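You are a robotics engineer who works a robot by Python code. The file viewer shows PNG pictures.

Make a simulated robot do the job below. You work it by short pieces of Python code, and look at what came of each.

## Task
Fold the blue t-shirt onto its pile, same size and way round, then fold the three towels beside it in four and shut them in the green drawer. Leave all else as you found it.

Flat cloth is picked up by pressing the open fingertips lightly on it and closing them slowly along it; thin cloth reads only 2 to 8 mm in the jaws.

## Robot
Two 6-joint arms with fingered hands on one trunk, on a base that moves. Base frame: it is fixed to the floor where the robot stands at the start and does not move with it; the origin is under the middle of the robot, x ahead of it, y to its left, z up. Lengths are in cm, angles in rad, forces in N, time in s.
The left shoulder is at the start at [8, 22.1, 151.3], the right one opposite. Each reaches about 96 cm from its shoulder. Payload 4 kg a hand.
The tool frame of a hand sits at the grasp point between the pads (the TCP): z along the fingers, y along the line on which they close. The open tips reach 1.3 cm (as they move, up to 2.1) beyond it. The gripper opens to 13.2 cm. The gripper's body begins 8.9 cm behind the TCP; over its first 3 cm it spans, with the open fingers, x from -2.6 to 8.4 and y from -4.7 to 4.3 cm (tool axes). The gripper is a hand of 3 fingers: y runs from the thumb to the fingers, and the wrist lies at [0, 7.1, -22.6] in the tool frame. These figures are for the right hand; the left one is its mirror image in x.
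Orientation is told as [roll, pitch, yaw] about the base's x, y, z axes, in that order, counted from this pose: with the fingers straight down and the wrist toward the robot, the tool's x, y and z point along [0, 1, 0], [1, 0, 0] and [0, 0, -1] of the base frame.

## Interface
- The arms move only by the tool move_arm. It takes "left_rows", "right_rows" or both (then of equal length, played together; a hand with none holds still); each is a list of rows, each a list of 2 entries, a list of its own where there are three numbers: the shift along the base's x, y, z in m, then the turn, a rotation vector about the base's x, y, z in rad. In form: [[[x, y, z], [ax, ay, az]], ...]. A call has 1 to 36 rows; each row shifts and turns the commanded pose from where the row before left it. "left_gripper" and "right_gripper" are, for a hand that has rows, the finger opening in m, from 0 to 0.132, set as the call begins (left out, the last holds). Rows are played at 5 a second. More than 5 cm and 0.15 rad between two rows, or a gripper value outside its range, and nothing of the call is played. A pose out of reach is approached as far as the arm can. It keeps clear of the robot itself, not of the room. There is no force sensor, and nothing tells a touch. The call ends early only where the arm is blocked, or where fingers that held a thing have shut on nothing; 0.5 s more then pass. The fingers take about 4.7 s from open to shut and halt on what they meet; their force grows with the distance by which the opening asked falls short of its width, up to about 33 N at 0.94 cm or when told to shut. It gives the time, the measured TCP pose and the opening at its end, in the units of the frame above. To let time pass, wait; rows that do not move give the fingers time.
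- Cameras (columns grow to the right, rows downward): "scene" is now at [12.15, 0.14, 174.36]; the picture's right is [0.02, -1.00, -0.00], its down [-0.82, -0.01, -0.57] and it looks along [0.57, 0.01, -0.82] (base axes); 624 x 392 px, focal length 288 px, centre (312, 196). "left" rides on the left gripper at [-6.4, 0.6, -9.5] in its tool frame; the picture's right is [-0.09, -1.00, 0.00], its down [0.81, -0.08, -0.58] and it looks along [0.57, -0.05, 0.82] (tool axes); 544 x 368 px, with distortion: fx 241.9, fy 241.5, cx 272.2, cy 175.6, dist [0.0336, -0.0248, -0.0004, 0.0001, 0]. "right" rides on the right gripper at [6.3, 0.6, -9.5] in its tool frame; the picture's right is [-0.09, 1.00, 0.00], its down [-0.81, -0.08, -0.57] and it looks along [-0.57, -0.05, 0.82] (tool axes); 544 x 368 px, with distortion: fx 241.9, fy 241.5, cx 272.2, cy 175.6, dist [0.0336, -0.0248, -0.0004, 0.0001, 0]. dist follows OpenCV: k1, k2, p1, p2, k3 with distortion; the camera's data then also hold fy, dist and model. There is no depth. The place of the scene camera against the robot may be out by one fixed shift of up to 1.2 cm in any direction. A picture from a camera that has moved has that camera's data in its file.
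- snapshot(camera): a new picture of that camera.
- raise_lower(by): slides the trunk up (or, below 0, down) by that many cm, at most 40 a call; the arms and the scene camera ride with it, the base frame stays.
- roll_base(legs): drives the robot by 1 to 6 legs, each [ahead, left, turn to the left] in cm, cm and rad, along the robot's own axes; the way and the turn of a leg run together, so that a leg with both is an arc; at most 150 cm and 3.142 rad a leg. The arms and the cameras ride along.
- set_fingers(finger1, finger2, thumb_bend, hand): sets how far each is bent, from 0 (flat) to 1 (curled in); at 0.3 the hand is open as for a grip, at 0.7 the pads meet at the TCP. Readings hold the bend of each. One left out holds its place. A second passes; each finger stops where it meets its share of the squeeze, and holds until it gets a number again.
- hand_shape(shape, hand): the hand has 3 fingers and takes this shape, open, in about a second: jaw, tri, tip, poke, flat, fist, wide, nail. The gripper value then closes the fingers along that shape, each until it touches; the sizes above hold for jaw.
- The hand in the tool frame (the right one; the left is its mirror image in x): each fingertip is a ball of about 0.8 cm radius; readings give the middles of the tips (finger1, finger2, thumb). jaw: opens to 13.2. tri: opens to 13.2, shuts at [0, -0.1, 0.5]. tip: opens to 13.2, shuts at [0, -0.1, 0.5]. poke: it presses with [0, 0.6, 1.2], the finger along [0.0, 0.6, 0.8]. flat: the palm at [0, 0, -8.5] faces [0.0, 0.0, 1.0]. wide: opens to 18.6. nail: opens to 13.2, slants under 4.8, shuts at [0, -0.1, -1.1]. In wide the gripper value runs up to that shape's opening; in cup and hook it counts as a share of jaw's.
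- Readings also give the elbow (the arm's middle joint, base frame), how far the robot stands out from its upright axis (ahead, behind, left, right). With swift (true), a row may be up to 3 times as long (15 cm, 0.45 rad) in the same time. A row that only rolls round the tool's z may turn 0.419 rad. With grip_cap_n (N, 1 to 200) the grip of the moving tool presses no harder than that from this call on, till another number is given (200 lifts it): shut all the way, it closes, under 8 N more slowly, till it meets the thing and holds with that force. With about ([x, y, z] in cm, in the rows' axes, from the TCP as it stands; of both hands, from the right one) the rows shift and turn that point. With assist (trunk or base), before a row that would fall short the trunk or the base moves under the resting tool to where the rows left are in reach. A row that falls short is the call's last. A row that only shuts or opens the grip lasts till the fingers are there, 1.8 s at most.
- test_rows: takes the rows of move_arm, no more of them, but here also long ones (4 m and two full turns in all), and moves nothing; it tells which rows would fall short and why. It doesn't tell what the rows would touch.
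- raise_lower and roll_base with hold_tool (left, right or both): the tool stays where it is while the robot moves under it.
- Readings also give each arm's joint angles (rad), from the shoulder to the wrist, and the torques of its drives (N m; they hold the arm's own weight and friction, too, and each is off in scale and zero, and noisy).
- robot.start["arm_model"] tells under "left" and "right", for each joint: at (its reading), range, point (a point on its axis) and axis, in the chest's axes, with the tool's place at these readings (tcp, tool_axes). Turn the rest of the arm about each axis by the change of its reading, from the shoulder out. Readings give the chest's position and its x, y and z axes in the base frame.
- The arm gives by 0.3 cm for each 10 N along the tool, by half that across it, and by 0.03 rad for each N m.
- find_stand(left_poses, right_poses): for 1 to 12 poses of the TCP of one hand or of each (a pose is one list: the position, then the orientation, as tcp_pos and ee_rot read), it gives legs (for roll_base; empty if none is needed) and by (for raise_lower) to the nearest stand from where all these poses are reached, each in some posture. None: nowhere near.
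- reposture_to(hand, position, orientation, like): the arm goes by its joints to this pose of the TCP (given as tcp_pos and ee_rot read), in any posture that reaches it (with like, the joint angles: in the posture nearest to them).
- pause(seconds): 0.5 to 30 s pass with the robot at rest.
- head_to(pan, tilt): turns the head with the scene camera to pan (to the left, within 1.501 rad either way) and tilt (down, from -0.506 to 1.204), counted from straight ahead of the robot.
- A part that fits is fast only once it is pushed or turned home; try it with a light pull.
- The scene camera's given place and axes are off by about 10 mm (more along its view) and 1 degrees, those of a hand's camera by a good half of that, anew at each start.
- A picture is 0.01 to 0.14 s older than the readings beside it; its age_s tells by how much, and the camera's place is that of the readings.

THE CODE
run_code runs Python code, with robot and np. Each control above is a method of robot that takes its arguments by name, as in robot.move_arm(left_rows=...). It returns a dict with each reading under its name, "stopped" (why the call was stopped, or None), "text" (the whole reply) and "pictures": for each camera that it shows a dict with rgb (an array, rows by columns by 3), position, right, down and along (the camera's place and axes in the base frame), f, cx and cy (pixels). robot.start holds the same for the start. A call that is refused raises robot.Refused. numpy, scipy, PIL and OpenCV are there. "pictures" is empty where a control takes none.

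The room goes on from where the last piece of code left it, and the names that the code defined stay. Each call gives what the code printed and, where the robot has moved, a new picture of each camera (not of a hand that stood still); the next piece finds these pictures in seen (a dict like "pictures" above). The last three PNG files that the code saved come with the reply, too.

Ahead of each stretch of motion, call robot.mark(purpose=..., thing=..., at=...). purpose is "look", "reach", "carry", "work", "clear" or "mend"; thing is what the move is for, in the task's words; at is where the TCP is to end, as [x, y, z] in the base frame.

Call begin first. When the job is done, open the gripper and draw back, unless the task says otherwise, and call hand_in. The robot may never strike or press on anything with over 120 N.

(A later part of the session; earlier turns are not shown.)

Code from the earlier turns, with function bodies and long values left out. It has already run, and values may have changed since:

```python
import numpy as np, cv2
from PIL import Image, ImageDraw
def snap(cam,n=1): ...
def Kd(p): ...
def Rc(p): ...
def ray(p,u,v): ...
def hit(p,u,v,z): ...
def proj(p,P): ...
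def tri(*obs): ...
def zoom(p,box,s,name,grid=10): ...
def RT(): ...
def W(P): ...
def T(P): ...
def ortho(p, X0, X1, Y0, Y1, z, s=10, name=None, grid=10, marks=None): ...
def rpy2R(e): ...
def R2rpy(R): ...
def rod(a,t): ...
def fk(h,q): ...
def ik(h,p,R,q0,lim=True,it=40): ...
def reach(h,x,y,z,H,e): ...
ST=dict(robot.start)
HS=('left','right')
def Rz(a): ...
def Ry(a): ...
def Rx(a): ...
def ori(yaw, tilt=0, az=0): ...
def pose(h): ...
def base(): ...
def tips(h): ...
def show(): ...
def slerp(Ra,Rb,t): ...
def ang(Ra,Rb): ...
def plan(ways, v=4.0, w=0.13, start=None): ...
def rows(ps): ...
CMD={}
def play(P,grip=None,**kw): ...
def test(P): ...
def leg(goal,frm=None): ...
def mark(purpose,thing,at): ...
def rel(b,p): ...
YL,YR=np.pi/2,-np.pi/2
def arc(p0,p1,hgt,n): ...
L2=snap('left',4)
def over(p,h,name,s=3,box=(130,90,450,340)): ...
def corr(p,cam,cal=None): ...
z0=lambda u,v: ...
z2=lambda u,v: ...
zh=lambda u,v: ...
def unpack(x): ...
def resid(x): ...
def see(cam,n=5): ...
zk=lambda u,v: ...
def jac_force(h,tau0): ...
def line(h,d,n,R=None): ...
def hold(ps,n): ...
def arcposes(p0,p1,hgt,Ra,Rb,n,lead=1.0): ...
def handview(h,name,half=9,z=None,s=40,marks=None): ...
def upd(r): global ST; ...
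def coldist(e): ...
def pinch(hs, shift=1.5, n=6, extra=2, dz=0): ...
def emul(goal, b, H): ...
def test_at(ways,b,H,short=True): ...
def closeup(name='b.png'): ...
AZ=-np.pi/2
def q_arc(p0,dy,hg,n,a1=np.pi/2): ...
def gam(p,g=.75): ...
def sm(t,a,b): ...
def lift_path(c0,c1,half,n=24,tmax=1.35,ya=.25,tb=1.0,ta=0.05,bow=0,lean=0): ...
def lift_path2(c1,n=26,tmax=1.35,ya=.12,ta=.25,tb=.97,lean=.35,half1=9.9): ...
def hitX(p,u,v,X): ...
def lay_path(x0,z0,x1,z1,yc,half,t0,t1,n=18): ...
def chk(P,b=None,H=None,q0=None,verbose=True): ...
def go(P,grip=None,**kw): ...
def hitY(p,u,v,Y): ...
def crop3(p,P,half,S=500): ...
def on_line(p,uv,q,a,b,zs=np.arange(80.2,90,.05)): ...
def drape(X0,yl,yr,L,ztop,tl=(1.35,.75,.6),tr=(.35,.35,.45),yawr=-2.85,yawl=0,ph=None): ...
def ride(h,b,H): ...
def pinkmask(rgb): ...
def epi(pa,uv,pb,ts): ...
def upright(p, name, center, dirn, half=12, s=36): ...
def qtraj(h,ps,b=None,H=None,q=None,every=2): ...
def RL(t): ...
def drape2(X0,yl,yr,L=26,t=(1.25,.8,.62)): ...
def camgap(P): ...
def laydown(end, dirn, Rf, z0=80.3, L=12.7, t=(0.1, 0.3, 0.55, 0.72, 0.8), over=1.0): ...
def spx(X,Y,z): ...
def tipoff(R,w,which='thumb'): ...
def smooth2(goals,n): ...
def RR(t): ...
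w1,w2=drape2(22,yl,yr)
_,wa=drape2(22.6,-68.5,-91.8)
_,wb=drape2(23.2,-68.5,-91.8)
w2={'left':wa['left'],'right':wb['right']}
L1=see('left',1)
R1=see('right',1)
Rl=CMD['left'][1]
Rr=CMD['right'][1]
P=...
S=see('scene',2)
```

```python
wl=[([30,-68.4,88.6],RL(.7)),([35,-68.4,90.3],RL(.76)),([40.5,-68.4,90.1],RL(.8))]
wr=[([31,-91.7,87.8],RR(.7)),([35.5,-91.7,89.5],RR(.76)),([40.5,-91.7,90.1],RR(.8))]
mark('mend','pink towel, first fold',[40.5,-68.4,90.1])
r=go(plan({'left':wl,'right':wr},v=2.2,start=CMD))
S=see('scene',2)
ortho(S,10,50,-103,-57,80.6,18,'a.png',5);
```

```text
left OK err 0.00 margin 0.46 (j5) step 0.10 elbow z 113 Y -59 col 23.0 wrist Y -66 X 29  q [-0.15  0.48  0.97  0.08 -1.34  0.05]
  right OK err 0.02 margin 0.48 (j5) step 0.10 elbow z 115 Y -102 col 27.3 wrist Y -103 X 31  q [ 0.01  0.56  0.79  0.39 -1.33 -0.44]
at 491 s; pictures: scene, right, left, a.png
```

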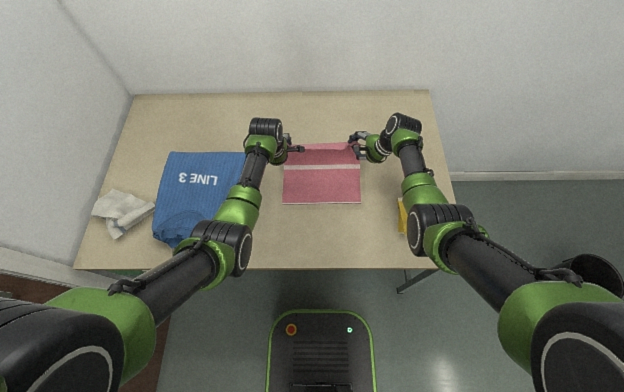

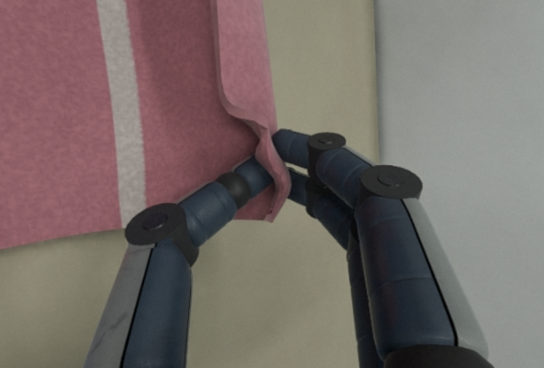

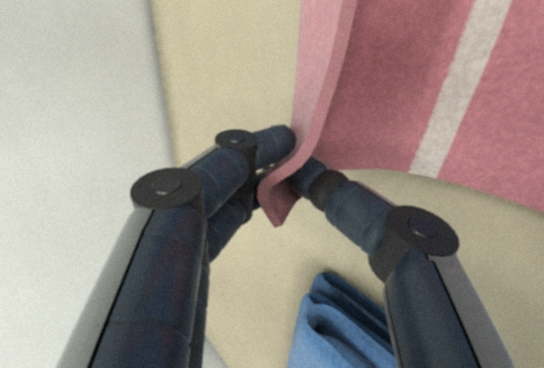

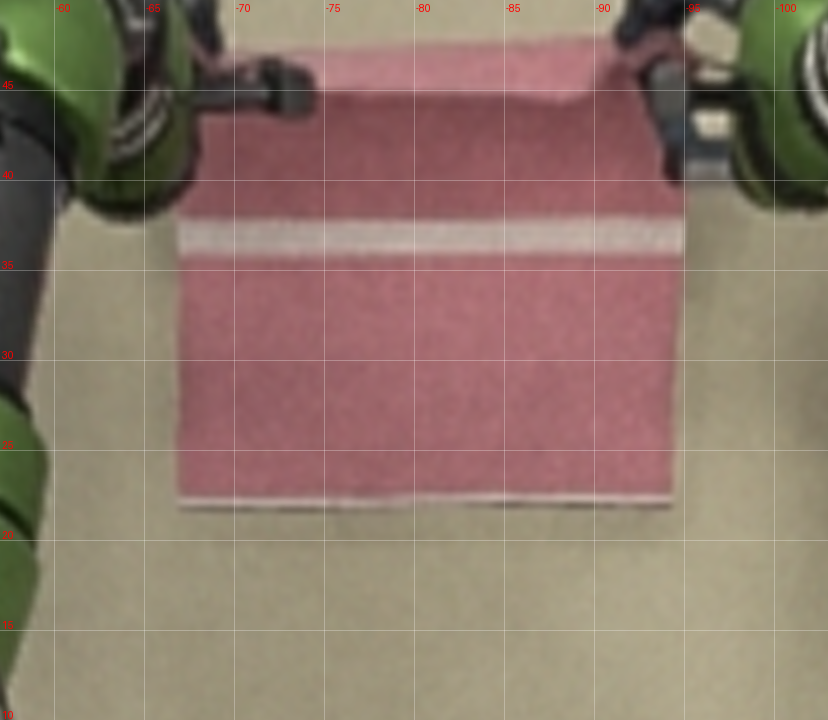

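```python
wl=[([35,-68.5,90.3],RL(.76)),([30.4,-68.5,88.9],RL(.72)),([27,-68.5,86.3],RL(.67)),([25.0,-68.5,83.3],RL(.62))]
wr=[([35.4,-91.7,89.6],RR(.76)),([31.2,-91.7,88.0],RR(.72)),([28.2,-91.7,85.8],RR(.67)),([26.5,-91.7,83.4],RR(.62))]
mark('work','pink towel, first fold',wl[-1][0])
r=go(plan({'left':wl,'right':wr},v=[2.3,2.3,2,1.2],start=CMD))
S=see('scene',2)
ortho(S,10,50,-103,-57,80.9,18,'a.png',5);
```

```text
left OK err 0.01 margin 0.47 (j5) step 0.10 elbow z 114 Y -60 col 23.1 wrist Y -66 X 29  q [-0.19  0.15  1.3   0.11 -1.51  0.11]
  right OK err 0.02 margin 0.48 (j5) step 0.10 elbow z 114 Y -102 col 26.8 wrist Y -103 X 31  q [ 0.01  0.23  1.12  0.38 -1.51 -0.37]
at 494 s; pictures: scene, right, left, a.png
```

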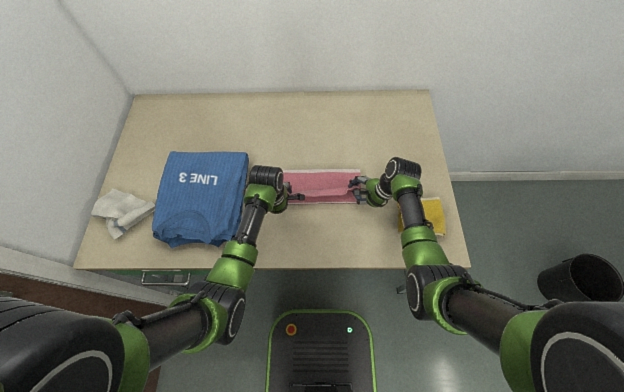

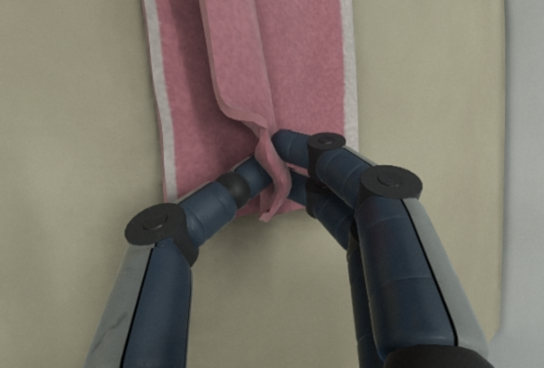

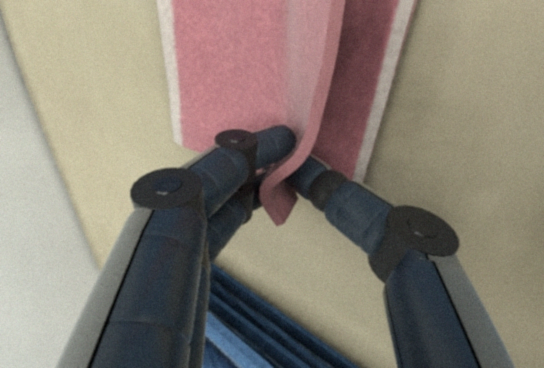

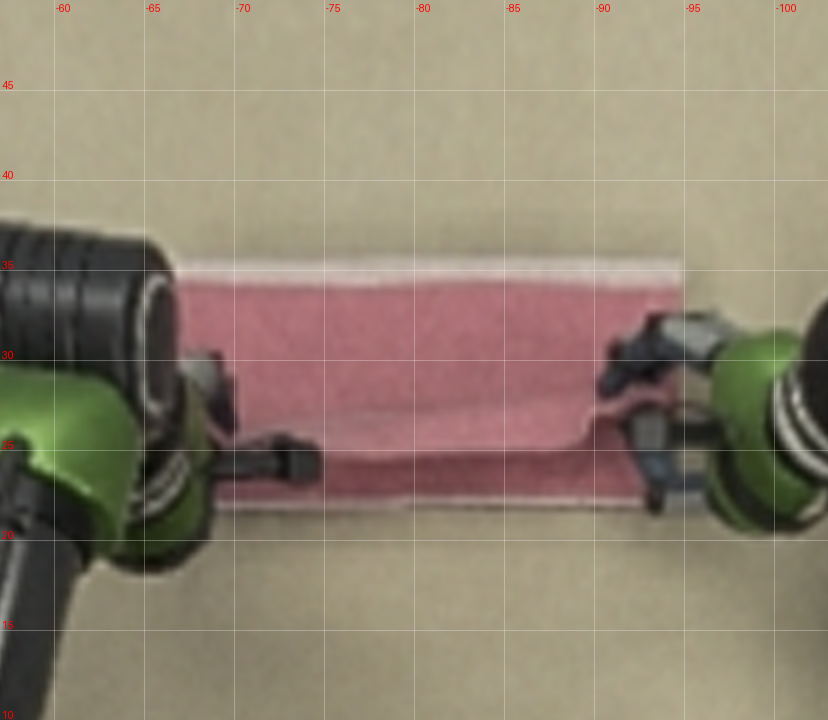

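```python
ws={}
for h,k in (('left',0),('right',-.45)):
    p_,R_=CMD[h]; b_=np.array([-1,k,0]); ws[h]=[(p_+[.1,0,.4],R_),(p_+[0,0,.8],R_),(p_+b_*2+[0,0,.9],R_),(p_+b_*4.2+[0,0,1.3],R_),(p_+b_*5.5+[0,0,5.5],R_)]
P=plan(ws,v=[.17,.2,.6,.8,1.6],start=CMD)
mark('clear','pink towel',ws['left'][-1][0])
r=go(P,{'left':3,'right':3})
S=see('scene',3); L1=see('left',2); R1=see('right',2)
ortho(S,10,50,-103,-57,80.9,18,'a.png',5)
Image.fromarray(np.hstack([L1['rgb'],R1['rgb']])).resize((1632,552),Image.BICUBIC).save('b.png')
```

```text
left OK err 0.00 margin 0.31 (j5) step 0.06 elbow z 112 Y -58 col 18.0 wrist Y -66 X 18  q [-0.22 -0.02  1.66  0.11 -1.7   0.15]
  right OK err 0.01 margin 0.27 (j5) step 0.07 elbow z 113 Y -102 col 20.7 wrist Y -103 X 21  q [ 0.08  0.04  1.53  0.37 -1.74 -0.36]
at 499 s; pictures: scene, right, left, a.png, b.png
```

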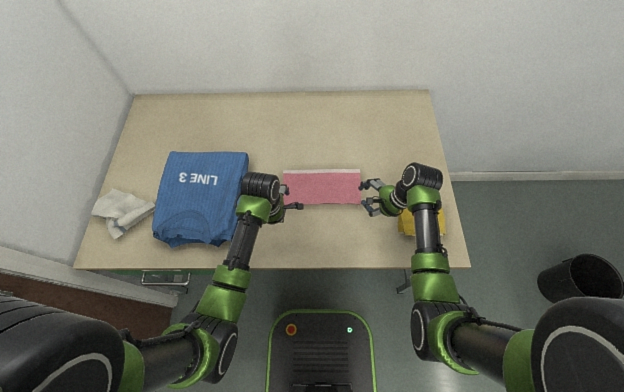

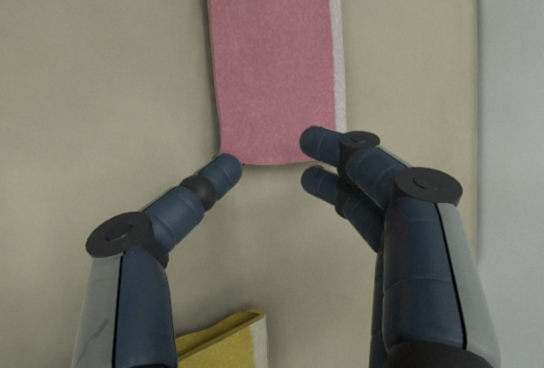

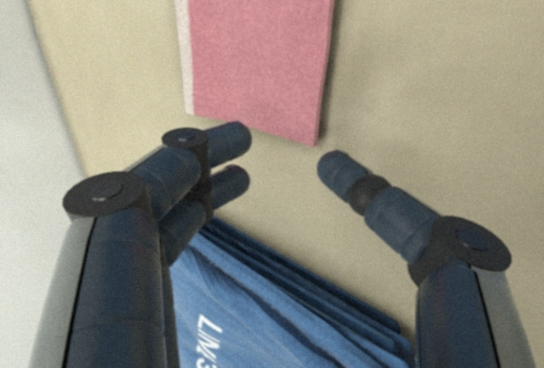

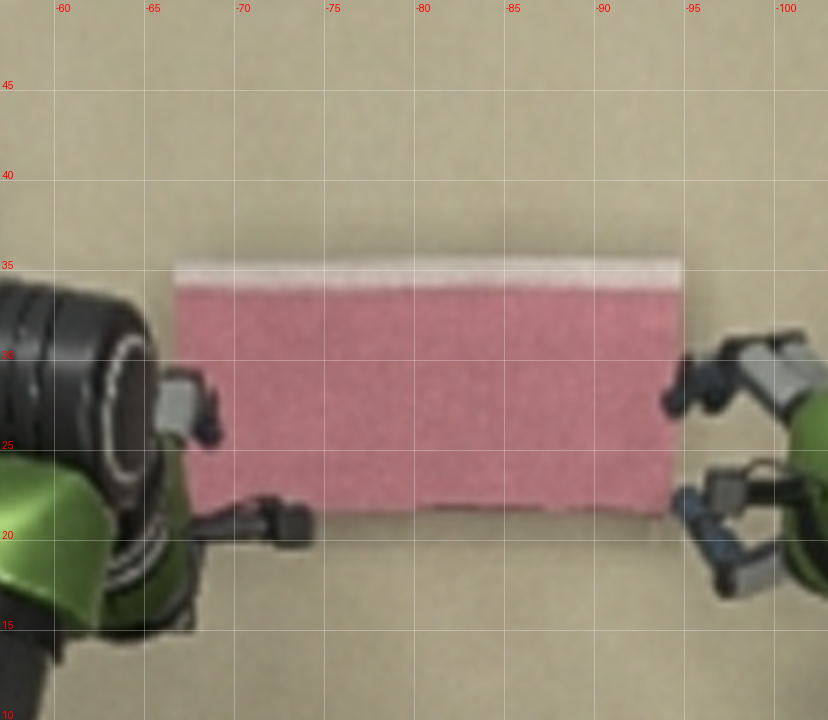

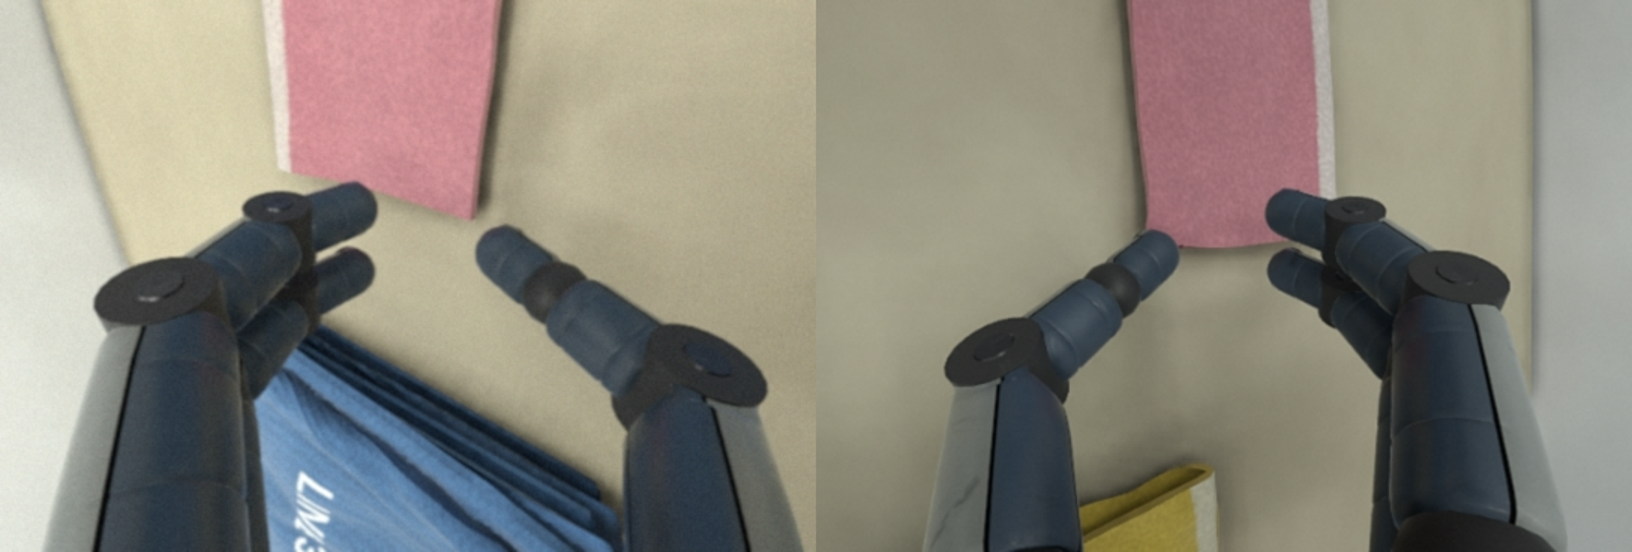

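```python
def pageturn(Xc,yl,yr,op=4.3):
    # right hand, thumb outside at the left end; yl, yr: the strip's ends
    Rv=ori(YR,.022,YR); c=np.array([Xc,yl-.9-(op/2+.9),0]); ym=(yl+yr)/2
    yp=c[1]-op/2+.1
    arcw=[([Xc,yp-.5,84.2],ori(YR)),([Xc,ym+4.6,87],ori(YR)),([Xc,ym+.5,88.5],ori(YR,.15,-AZ)),([Xc,ym-3.8,87.8],ori(YR,.38,-AZ)),([Xc,ym-7,85.8],ori(YR,.55,-AZ)),([Xc,yr+5.3,83.7],ori(YR,.65,-AZ))]
    return c,Rv,yp,arcw
c,Rv,yp,arcw=pageturn(28.5,-66.75,-94.6); print(c,yp)
for b,H in ((base(),150),(base(),142),([-26,-80,0],150)):
    st={'right':ride('right',b,H)}
    chk(plan({'right':[([25,-82,90],slerp(CMD['right'][1],Rv,.6)),(c+[0,0,86],Rv),(c+[0,0,81.6],Rv),([28.5,yp,81.6],Rv)]+arcw+[([28.5,-94,84.5],ori(YR,.6,-AZ))]},v=2,start=st),b=b,H=H)
```

```text
[ 28.5 -70.7   0. ] -72.75000000000001
  right NOT OK err 64.00 margin 0.00 (j3) step 4.35 elbow z 113 Y -88 col 20.7 wrist Y -76 X 37 [17, 18, 19, 20, 21, 22, 23, 24, 25, 26, 27, 28, 29, 30, 31, 32, 33, 34, 35, 36, 37, 38] q [ 0.18  0.82  0.43  1.34 -1.54 -2.99]
  right OK err 0.01 margin 0.20 (j5) step 0.18 elbow z 105 Y -91 col 20.7 wrist Y -77 X 28  q [ 0.2   0.51  0.81  1.26 -1.69  1.28]
  right OK err 0.02 margin 0.26 (j5) step 0.18 elbow z 113 Y -92 col 19.7 wrist Y -77 X 28  q [ 0.22  0.41  0.72  1.23 -1.65  1.08]
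at 499 s; pictures: none, as the robot has not moved
```

```python
mark('reach','pink towel, left end of the strip',c+[0,0,81.7])
wr=[([24,-84,93],slerp(CMD['right'][1],Rv,.5)),(c+[0,0,94],Rv)]
wl=[([18,-55,100],ori(0,.9)),([16,-46,108],ori(0,1.1))]
P=plan({'left':wl,'right':wr},v=4,start=CMD); print(camgap(P).min())
r=go(P,{'right':4.3})
r=upd(robot.raise_lower(by=-8)); print(r['stopped'])
for h in HS: CMD[h]=(CMD[h][0]+[0,0,ST['chest position'][2]-150.02],CMD[h][1])
r=go(plan({'right':[(c+[0,0,83.2],Rv)]},v=1.4,start=CMD)); show()
p=handview('right','a.png',half=10,z=81.0,s=36); print(tips('right'))
```

```text
19.9
  left OK err 0.01 margin 0.27 (j3) step 0.07 elbow z 112 Y -58 col 10.0 wrist Y -46 X 12  q [ 0.47 -0.27  2.29  0.18 -1.66 -0.42]
  right OK err 0.01 margin 0.24 (j5) step 0.17 elbow z 113 Y -92 col 20.7 wrist Y -77 X 28  q [-0.44  0.59  0.95  0.63 -1.29  1.91]
None
  right OK err 0.00 margin 0.72 (j5) step 0.06 elbow z 113 Y -91 col 34.3 wrist Y -77 X 28  q [-0.44  0.62  0.84  0.65 -1.21  1.85]
left [ 15.73 -45.69 100.08] rpy [ 0.   -1.1  -0.01] w 3.12 q [ 0.5  -0.28  2.31  0.19 -1.67 -0.45]
right [ 28.43 -70.74  82.99] rpy [ 0.   -0.02 -1.57] w 4.3 q [-0.44  0.59  0.89  0.64 -1.22  1.86]
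base [-32.21 -79.87  -0.  ] H 142.01 t 505.7
[[ 29.65 -73.8   82.61]
 [ 27.2  -73.68  82.59]
 [ 28.47 -67.63  82.49]]
at 506 s; pictures: scene, right, left, a.png
```

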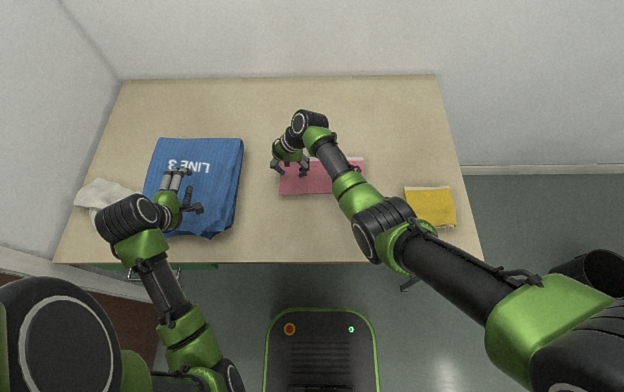

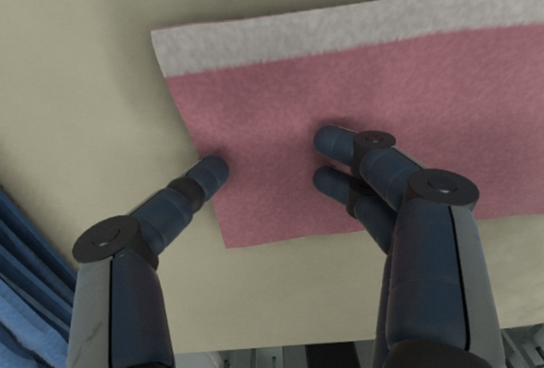

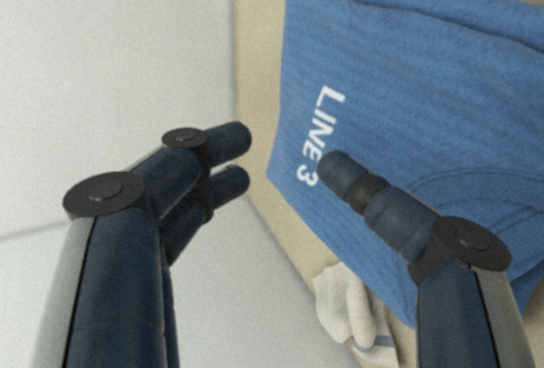

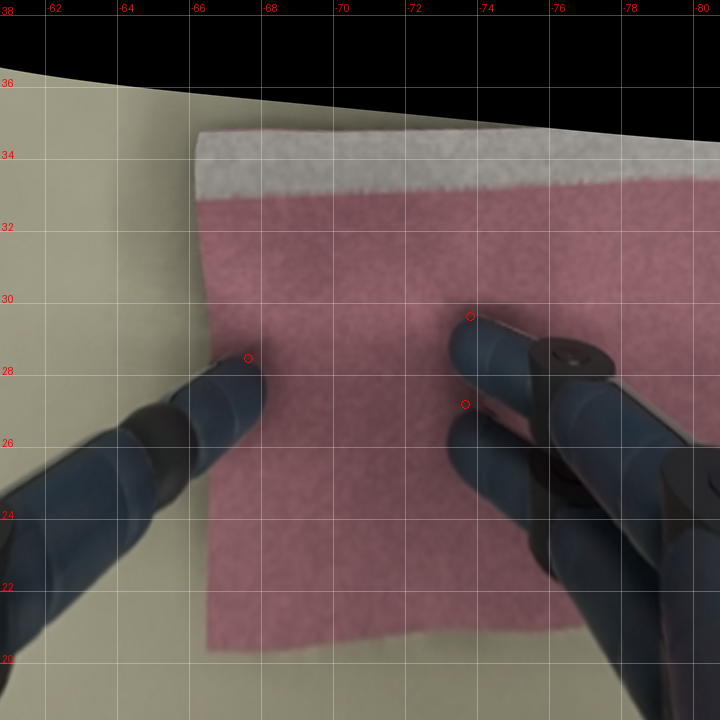

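```python
Xc=28.1; Rv=ori(YR,.012,YR)
r=go(plan({'right':[([Xc,-70.65,81.75],Rv)]},v=.6,start=CMD))
print(pose('right')[0],tips('right'))
mark('work','pink towel, second fold',[Xc,-89.3,83.7])
r=pinch(['right'],-1.7,n=7,extra=3)
print(pose('right')[0],ST['right_width'],(tips('right')-pose('right')[0])@pose('right')[1])
r=go(plan({'right':[([Xc,-73,84.4],ori(YR))]},v=1.0,start=CMD))
print(ST['right_width'])
S=see('scene',2); zoom(S,(255,120,385,220),8,'a.png')
R1=see('right',1); Image.fromarray(R1['rgb']).resize((1088,736),Image.BICUBIC).save('c.png')
```

```text
right OK err 0.01 margin 0.76 (j3) step 0.01 elbow z 114 Y -91 col 34.8 wrist Y -77 X 28  q [-0.44  0.61  0.8   0.67 -1.17  1.81]
[ 28.23 -70.64  81.97] [[ 29.45 -73.7   81.56]
 [ 27.   -73.57  81.53]
 [ 28.31 -67.59  81.5 ]]
[ 28.15 -72.31  81.98] 1.01 [[ 1.24  0.87  0.5 ]
 [-1.12  0.78  0.58]
 [ 0.03 -1.71  0.32]]
  right OK err 0.02 margin 0.72 (j5) step 0.05 elbow z 112 Y -92 col 33.4 wrist Y -79 X 28  q [-0.4   0.55  0.98  0.67 -1.29  1.86]
0.96
at 512 s; pictures: scene, right, a.png, c.png
```

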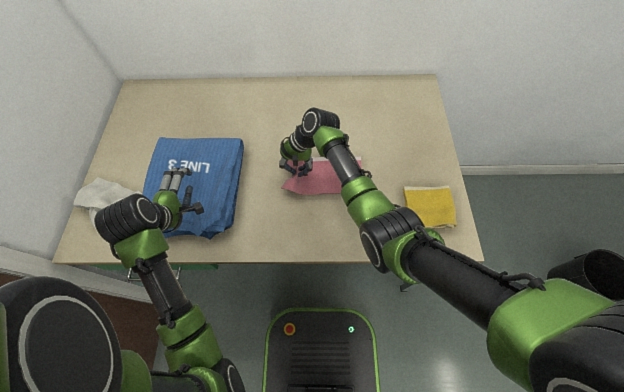

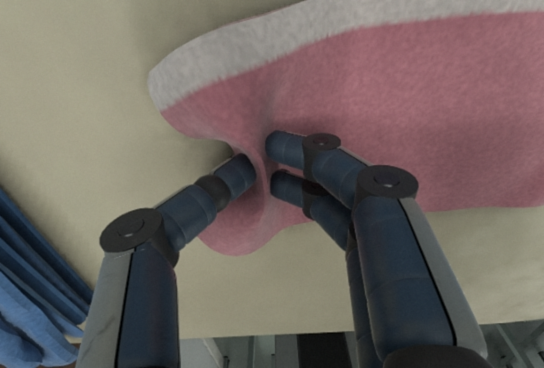

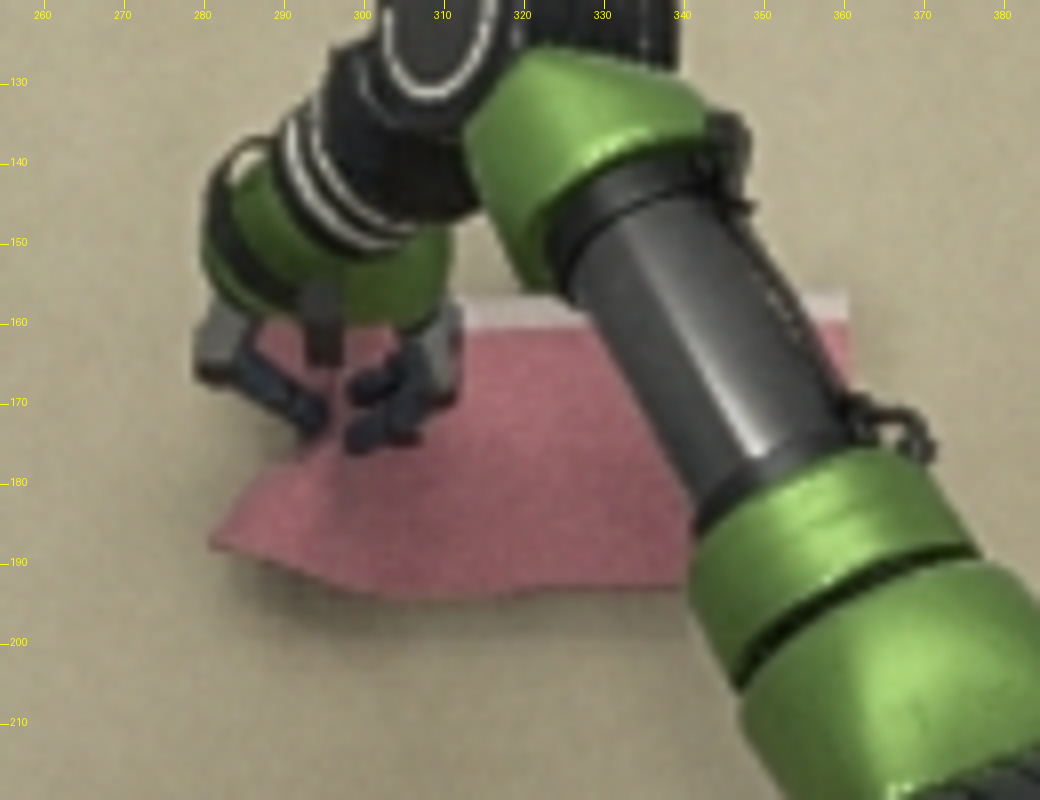

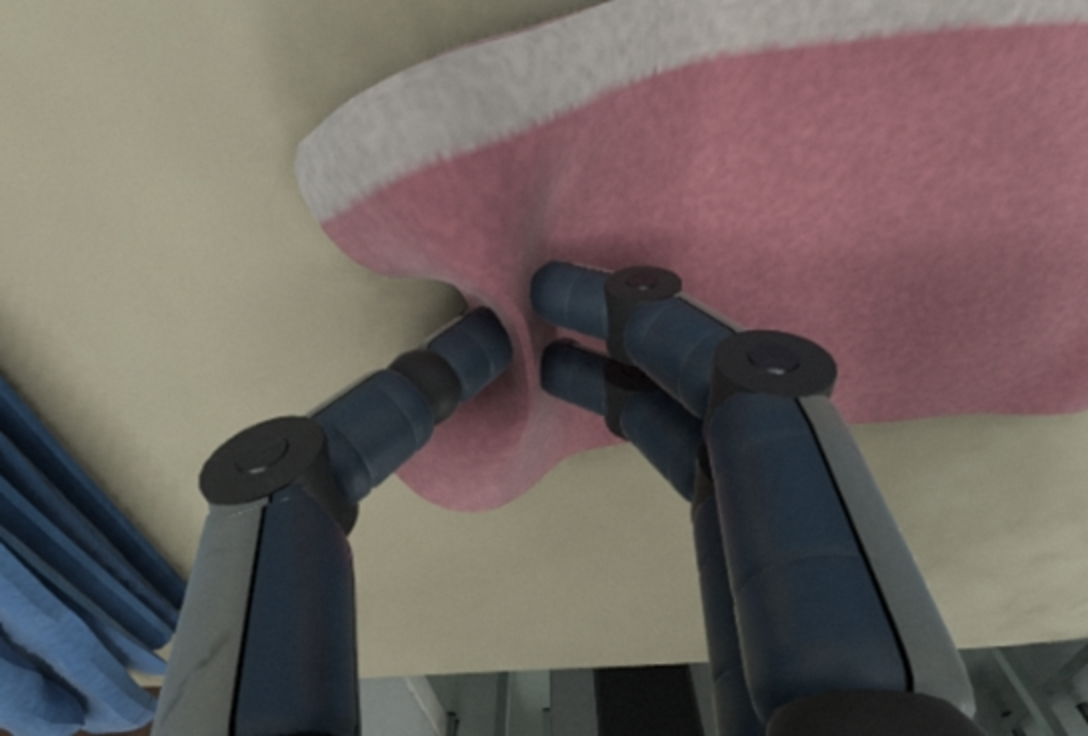

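```python
_,_,_,arcw=pageturn(Xc,-66.75,-94.6)
r=go(plan({'right':arcw[1:5]},v=1.5,w=.08,start=CMD))
print(ST['right_width'])
S=see('scene',2); zoom(S,(270,120,400,220),8,'a.png')
R1=see('right',1); Image.fromarray(R1['rgb']).resize((1088,736),Image.BICUBIC).save('c.png')
```

```text
right OK err 0.02 margin 0.41 (j5) step 0.09 elbow z 109 Y -93 col 31.7 wrist Y -80 X 28  q [ 0.07  0.43  1.01  1.24 -1.59  1.42]
0.96
at 516 s; pictures: scene, right, a.png, c.png
```

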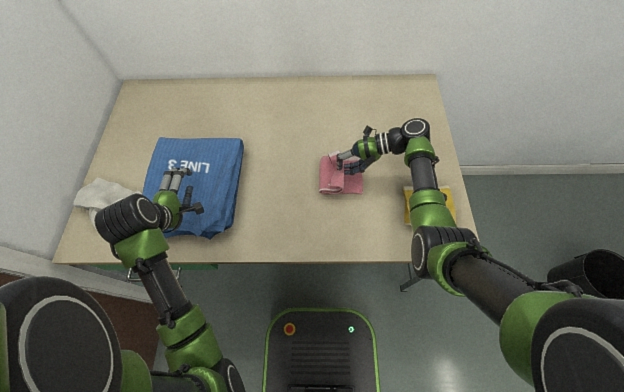

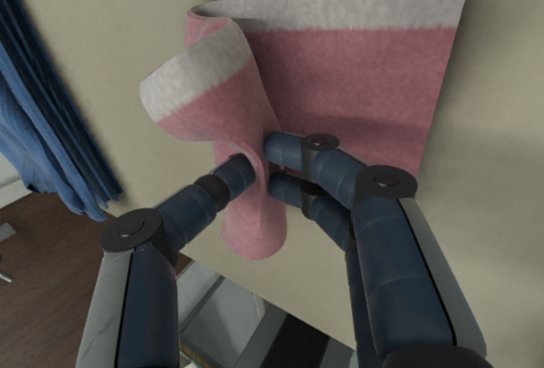

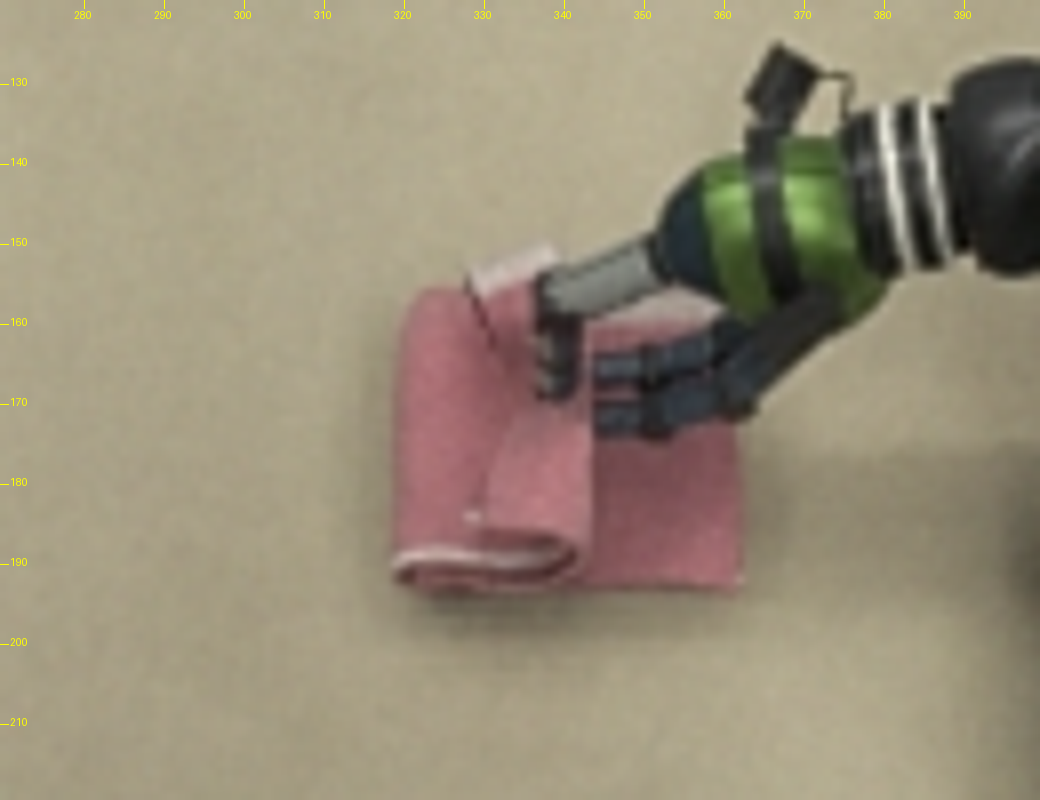

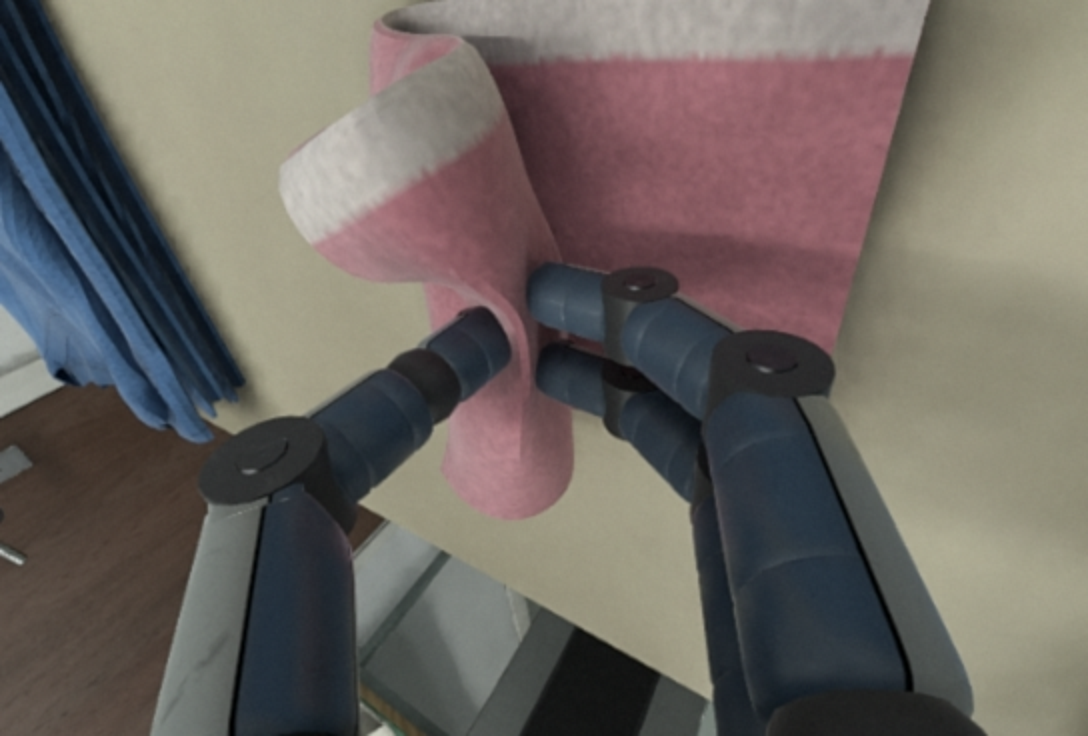

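```python
Re=ori(YR,.65,-AZ); pe=np.array([Xc,-88.9,84.0])
r=go(plan({'right':[(pe,Re)]},v=1,w=.06,start=CMD))
wr=[(pe+[0,.2,.4],Re),(pe+[0,0,.9],Re),(pe+[0,-2.5,1.6],Re),(pe+[0,-5,4],ori(YR,.5,-AZ))]
mark('clear','pink towel',wr[-1][0])
r=go(plan({'right':wr},v=[.15,.18,.7,1.2],start=CMD),{'right':4.5})
S=see('scene',2); ortho(S,15,42,-102,-75,81.8,30,'a.png',2)
R1=see('right',1); Image.fromarray(R1['rgb']).resize((1088,736),Image.BICUBIC).save('c.png')
```

```text
right OK err 0.02 margin 0.39 (j5) step 0.08 elbow z 110 Y -103 col 33.5 wrist Y -105 X 28  q [ 0.12  0.49  0.8   1.32 -1.62  1.27]
  right OK err 0.02 margin 0.29 (j5) step 0.09 elbow z 110 Y -104 col 34.0 wrist Y -108 X 28  q [ 0.17  0.43  1.1   1.19 -1.71  1.47]
at 520 s; pictures: scene, right, a.png, c.png
```

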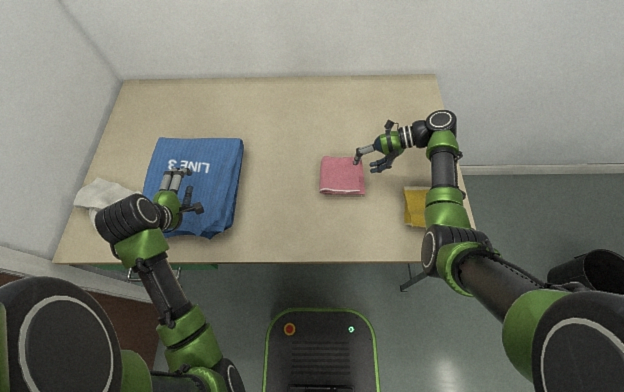

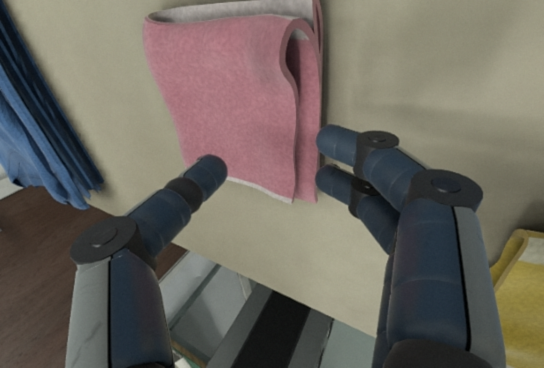

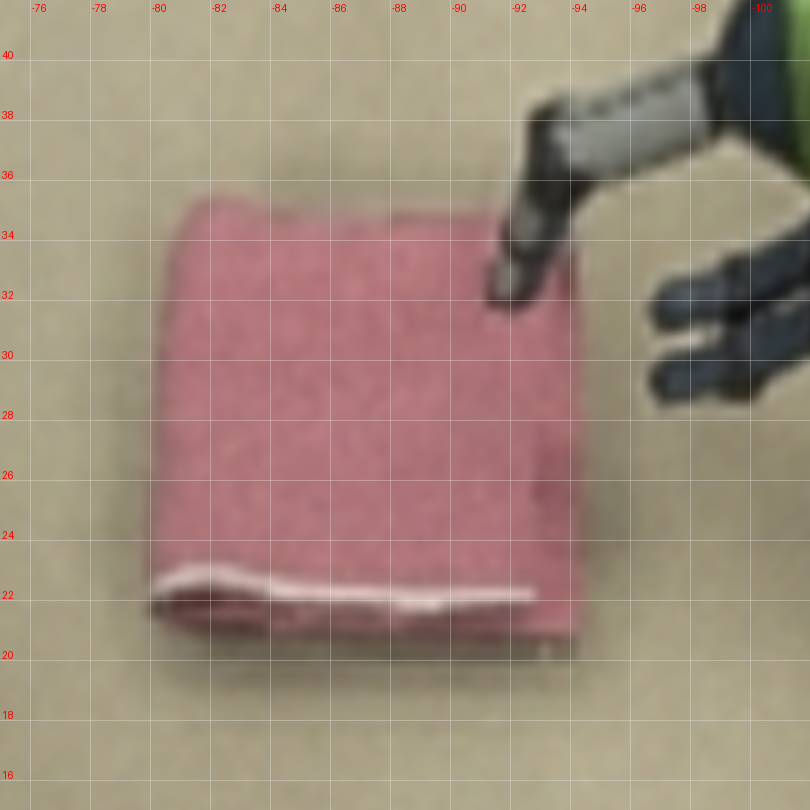

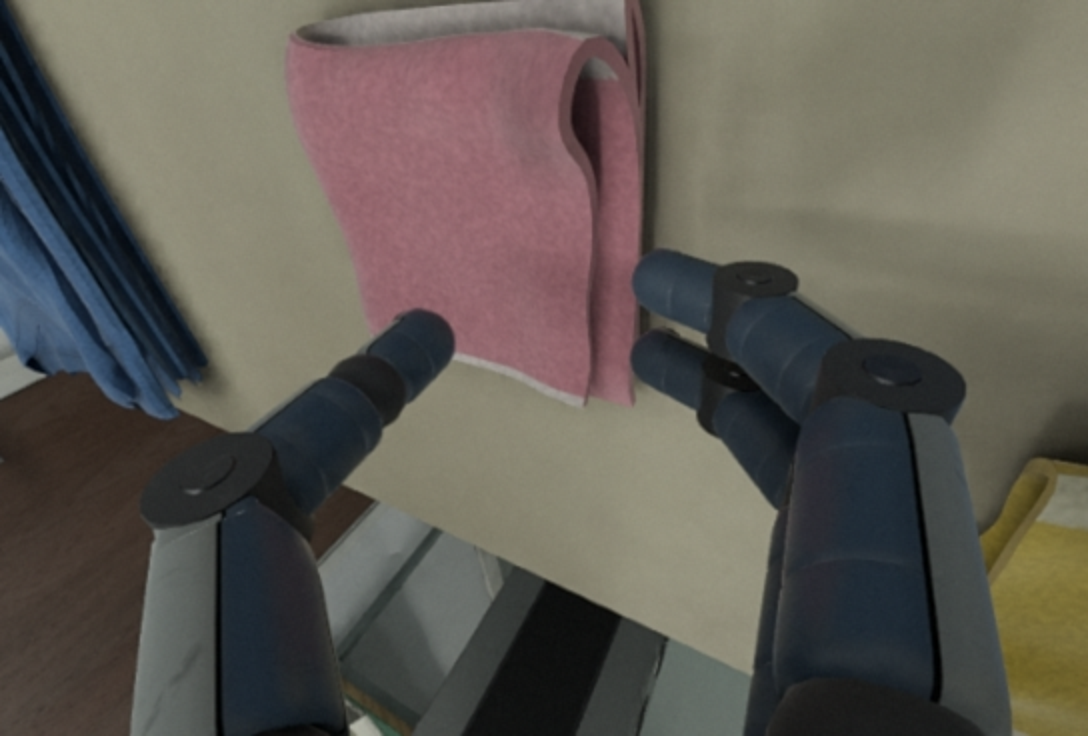

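```python
mark('reach','white towel',[12,-20,100])
Rl=ori(0,.95)
P=plan({'right':[([26,-97,101],ori(YR,.5,.6))],'left':[([18,-50,99],Rl)]},start=CMD)
r=go(P)
r=upd(robot.roll_base(legs=[leg([-36,-51,0])])); print(r['stopped'])
for h in HS: CMD[h]=pose(h)
show()
L1=see('left',5); S=see('scene',6)
ortho(L1,4,34,-27,3,81.5,30,'a.png',2)
ortho(S,4,34,-27,3,81.5,30,'b.png',2)
Image.fromarray(L1['rgb']).resize((1088,736),Image.BICUBIC).save('c.png')
```

```text
right OK err 0.01 margin 0.29 (j5) step 0.25 elbow z 106 Y -104 col 25.9 wrist Y -110 X 28  q [ 0.19  0.19  1.88  1.05 -1.71  1.59]
  left OK err 0.00 margin 0.17 (j5) step 0.05 elbow z 104 Y -58 col 10.0 wrist Y -46 X 4  q [ 0.27 -0.17  2.25  0.07 -1.84 -0.24]
None
left [ 14.22 -21.25  99.09] rpy [ 0.   -0.95 -0.01] w 3.12 q [ 0.29 -0.19  2.27  0.07 -1.84 -0.26]
right [ 22.22 -68.49 100.68] rpy [ 0.42  0.28 -1.52] w 4.56 q [ 0.19  0.17  1.9   1.06 -1.71  1.59]
base [-35.31 -50.67  -0.  ] H 142.01 t 524.0
at 524 s; pictures: scene, right, left, a.png, b.png, c.png
```

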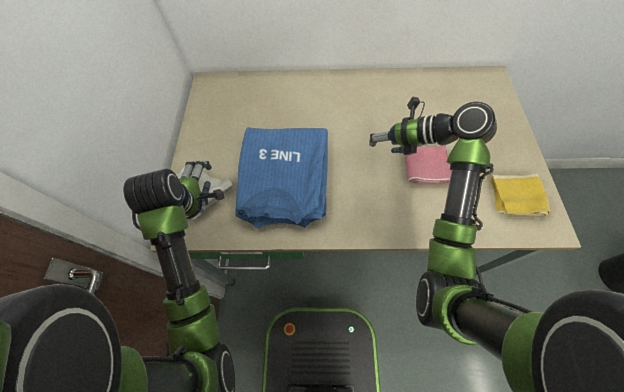

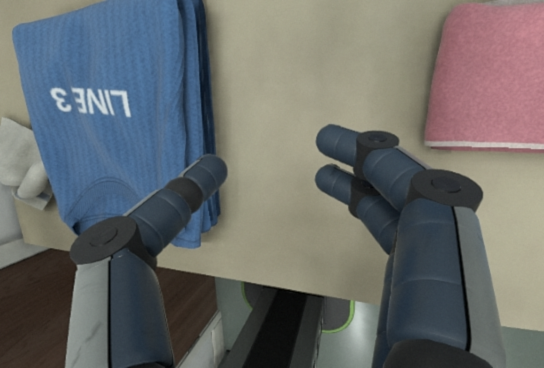

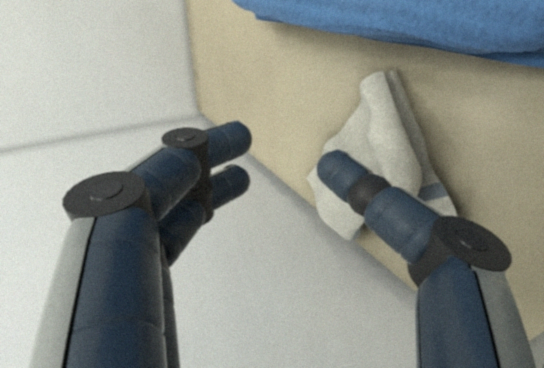

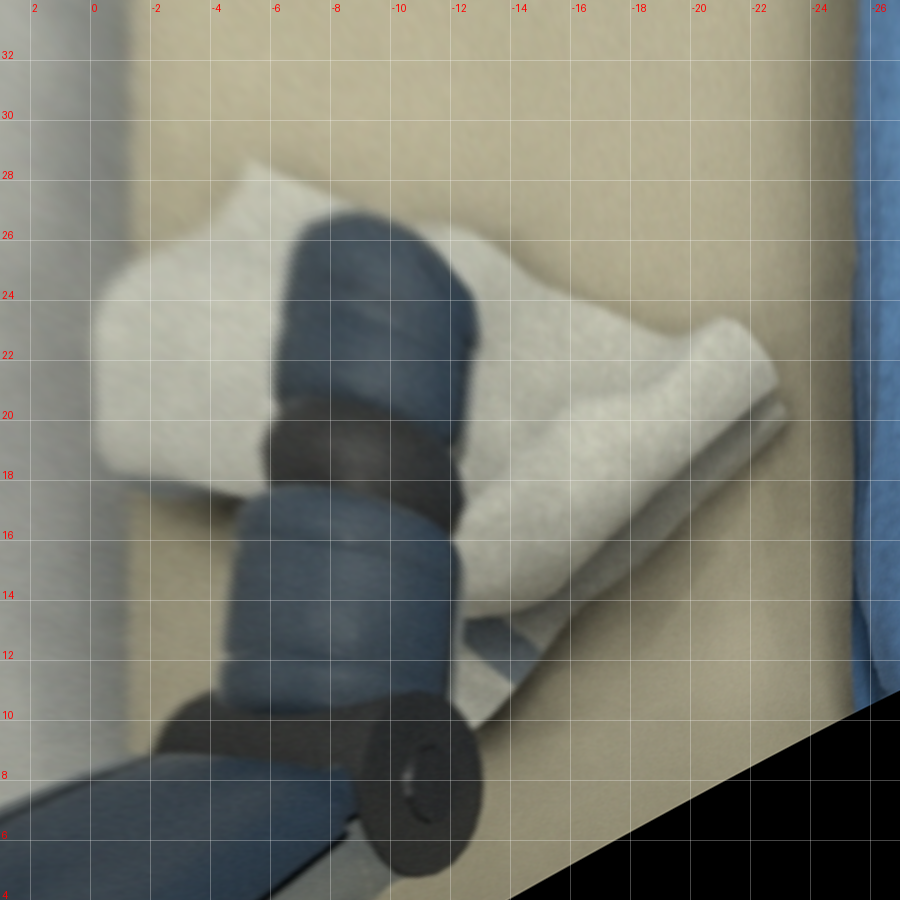

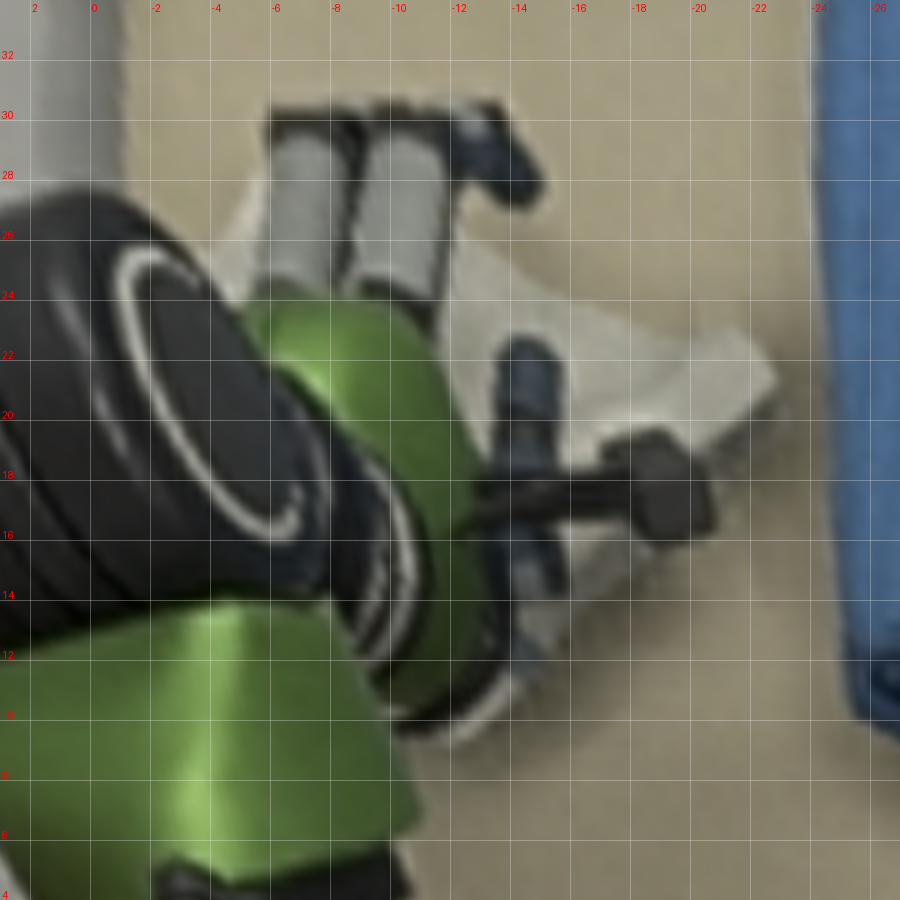

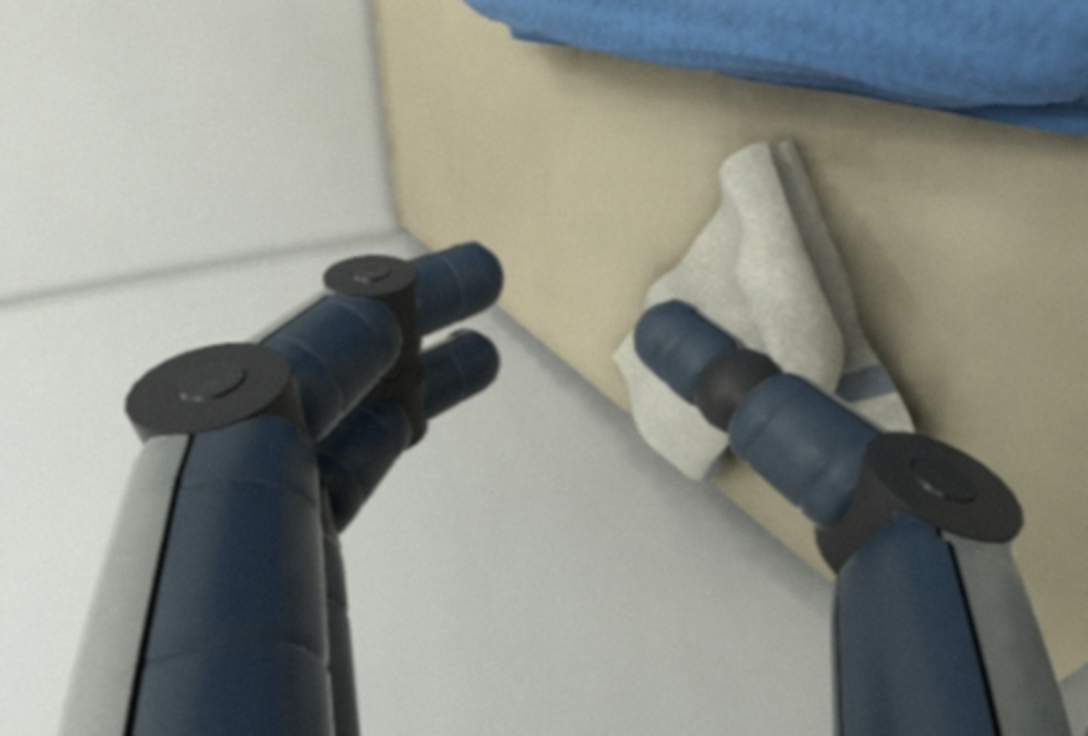

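```python
az=.62; Rw=ori(az,.36,az); u=np.array([np.cos(az),np.sin(az),0]); cw=np.array([18.7,-17.7,0])
qtraj('left',plan({'left':[(cw+[0,0,88.5],Rw),(cw+[0,0,82.5],Rw),(cw+[1,1,95],ori(1.0,.55,.4)),(cw+[3,0,110],ori(1.7,.7,0)),([26,-22,123],ori(2.3,.75,-.1))]},start=CMD)['left'],every=3)
mark('reach','white towel, standing fold',cw+[0,0,82.8])
r=go(plan({'left':[(cw+[0,0,88.5],Rw)]},v=3,w=.11,start=CMD),{'left':4.5})
L2=see('left',5)
ortho(L2,6,32,-27,-1,82.5,34,'a.png',2,marks=list(tips('left')))
Image.fromarray(L2['rgb']).resize((1088,736),Image.BICUBIC).save('c.png'); print(T(L2['position']))
```

```text
0 [ 14. -21.  99.] [ 0.27 -0.19  2.27  0.07 -1.83 -0.24] e 0.0 wrist z 118
   3 [ 16. -20.  95.] [ 0.22 -0.02  2.06  0.05 -2.01  0.07] e 0.8 wrist z 116
   6 [ 18. -18.  90.] [ 0.22  0.16  1.75  0.12 -2.01  0.37] e 4.8 wrist z 114
   9 [ 19. -18.  82.] [ 0.22  0.21  1.46  0.14 -1.99  0.44] e 0.0 wrist z 106
   12 [ 19. -17.  92.] [ 0.3   0.15  1.8   0.35 -2.01  0.67] e 0.7 wrist z 115
   15 [ 20. -17.  99.] [ 0.38  0.16  1.97  0.62 -2.01  0.97] e 0.2 wrist z 121
   18 [ 21. -17. 106.] [ 0.46  0.18  2.07  0.89 -1.91  1.28] e 0.0 wrist z 125
   21 [ 23. -19. 113.] [ 0.47  0.22  2.16  1.02 -1.74  1.63] e 0.0 wrist z 129
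   24 [ 25. -21. 120.] [ 0.4   0.32  2.24  0.96 -1.54  2.08] e 0.0 wrist z 134
   25 [ 26. -22. 123.] [ 0.37  0.36  2.26  0.9  -1.48  2.23] e 0.0 wrist z 136
  left NOT OK err 5.38 margin 0.00 (j5) step 0.11 elbow z 104 Y -26 col 12.9 wrist Y -18 X 17 [4, 5, 6, 7, 8] q [ 0.23  0.23  1.63  0.15 -2.01  0.46]
Traceback (most recent call last):
  File "code175", line 4, in <module>
    r=go(plan({'left':[(cw+[0,0,88.5],Rw)]},v=3,w=.11,start=CMD),{'left':4.5})
  File "code62", line 18, in go
    r=chk(P); assert all(r[h][5] for h in P),'path not ok'
                     ~~~^^^^^^^^^^^^^^^^^^^^
AssertionError: path not ok
at 524 s; pictures: none, as the robot has not moved
```

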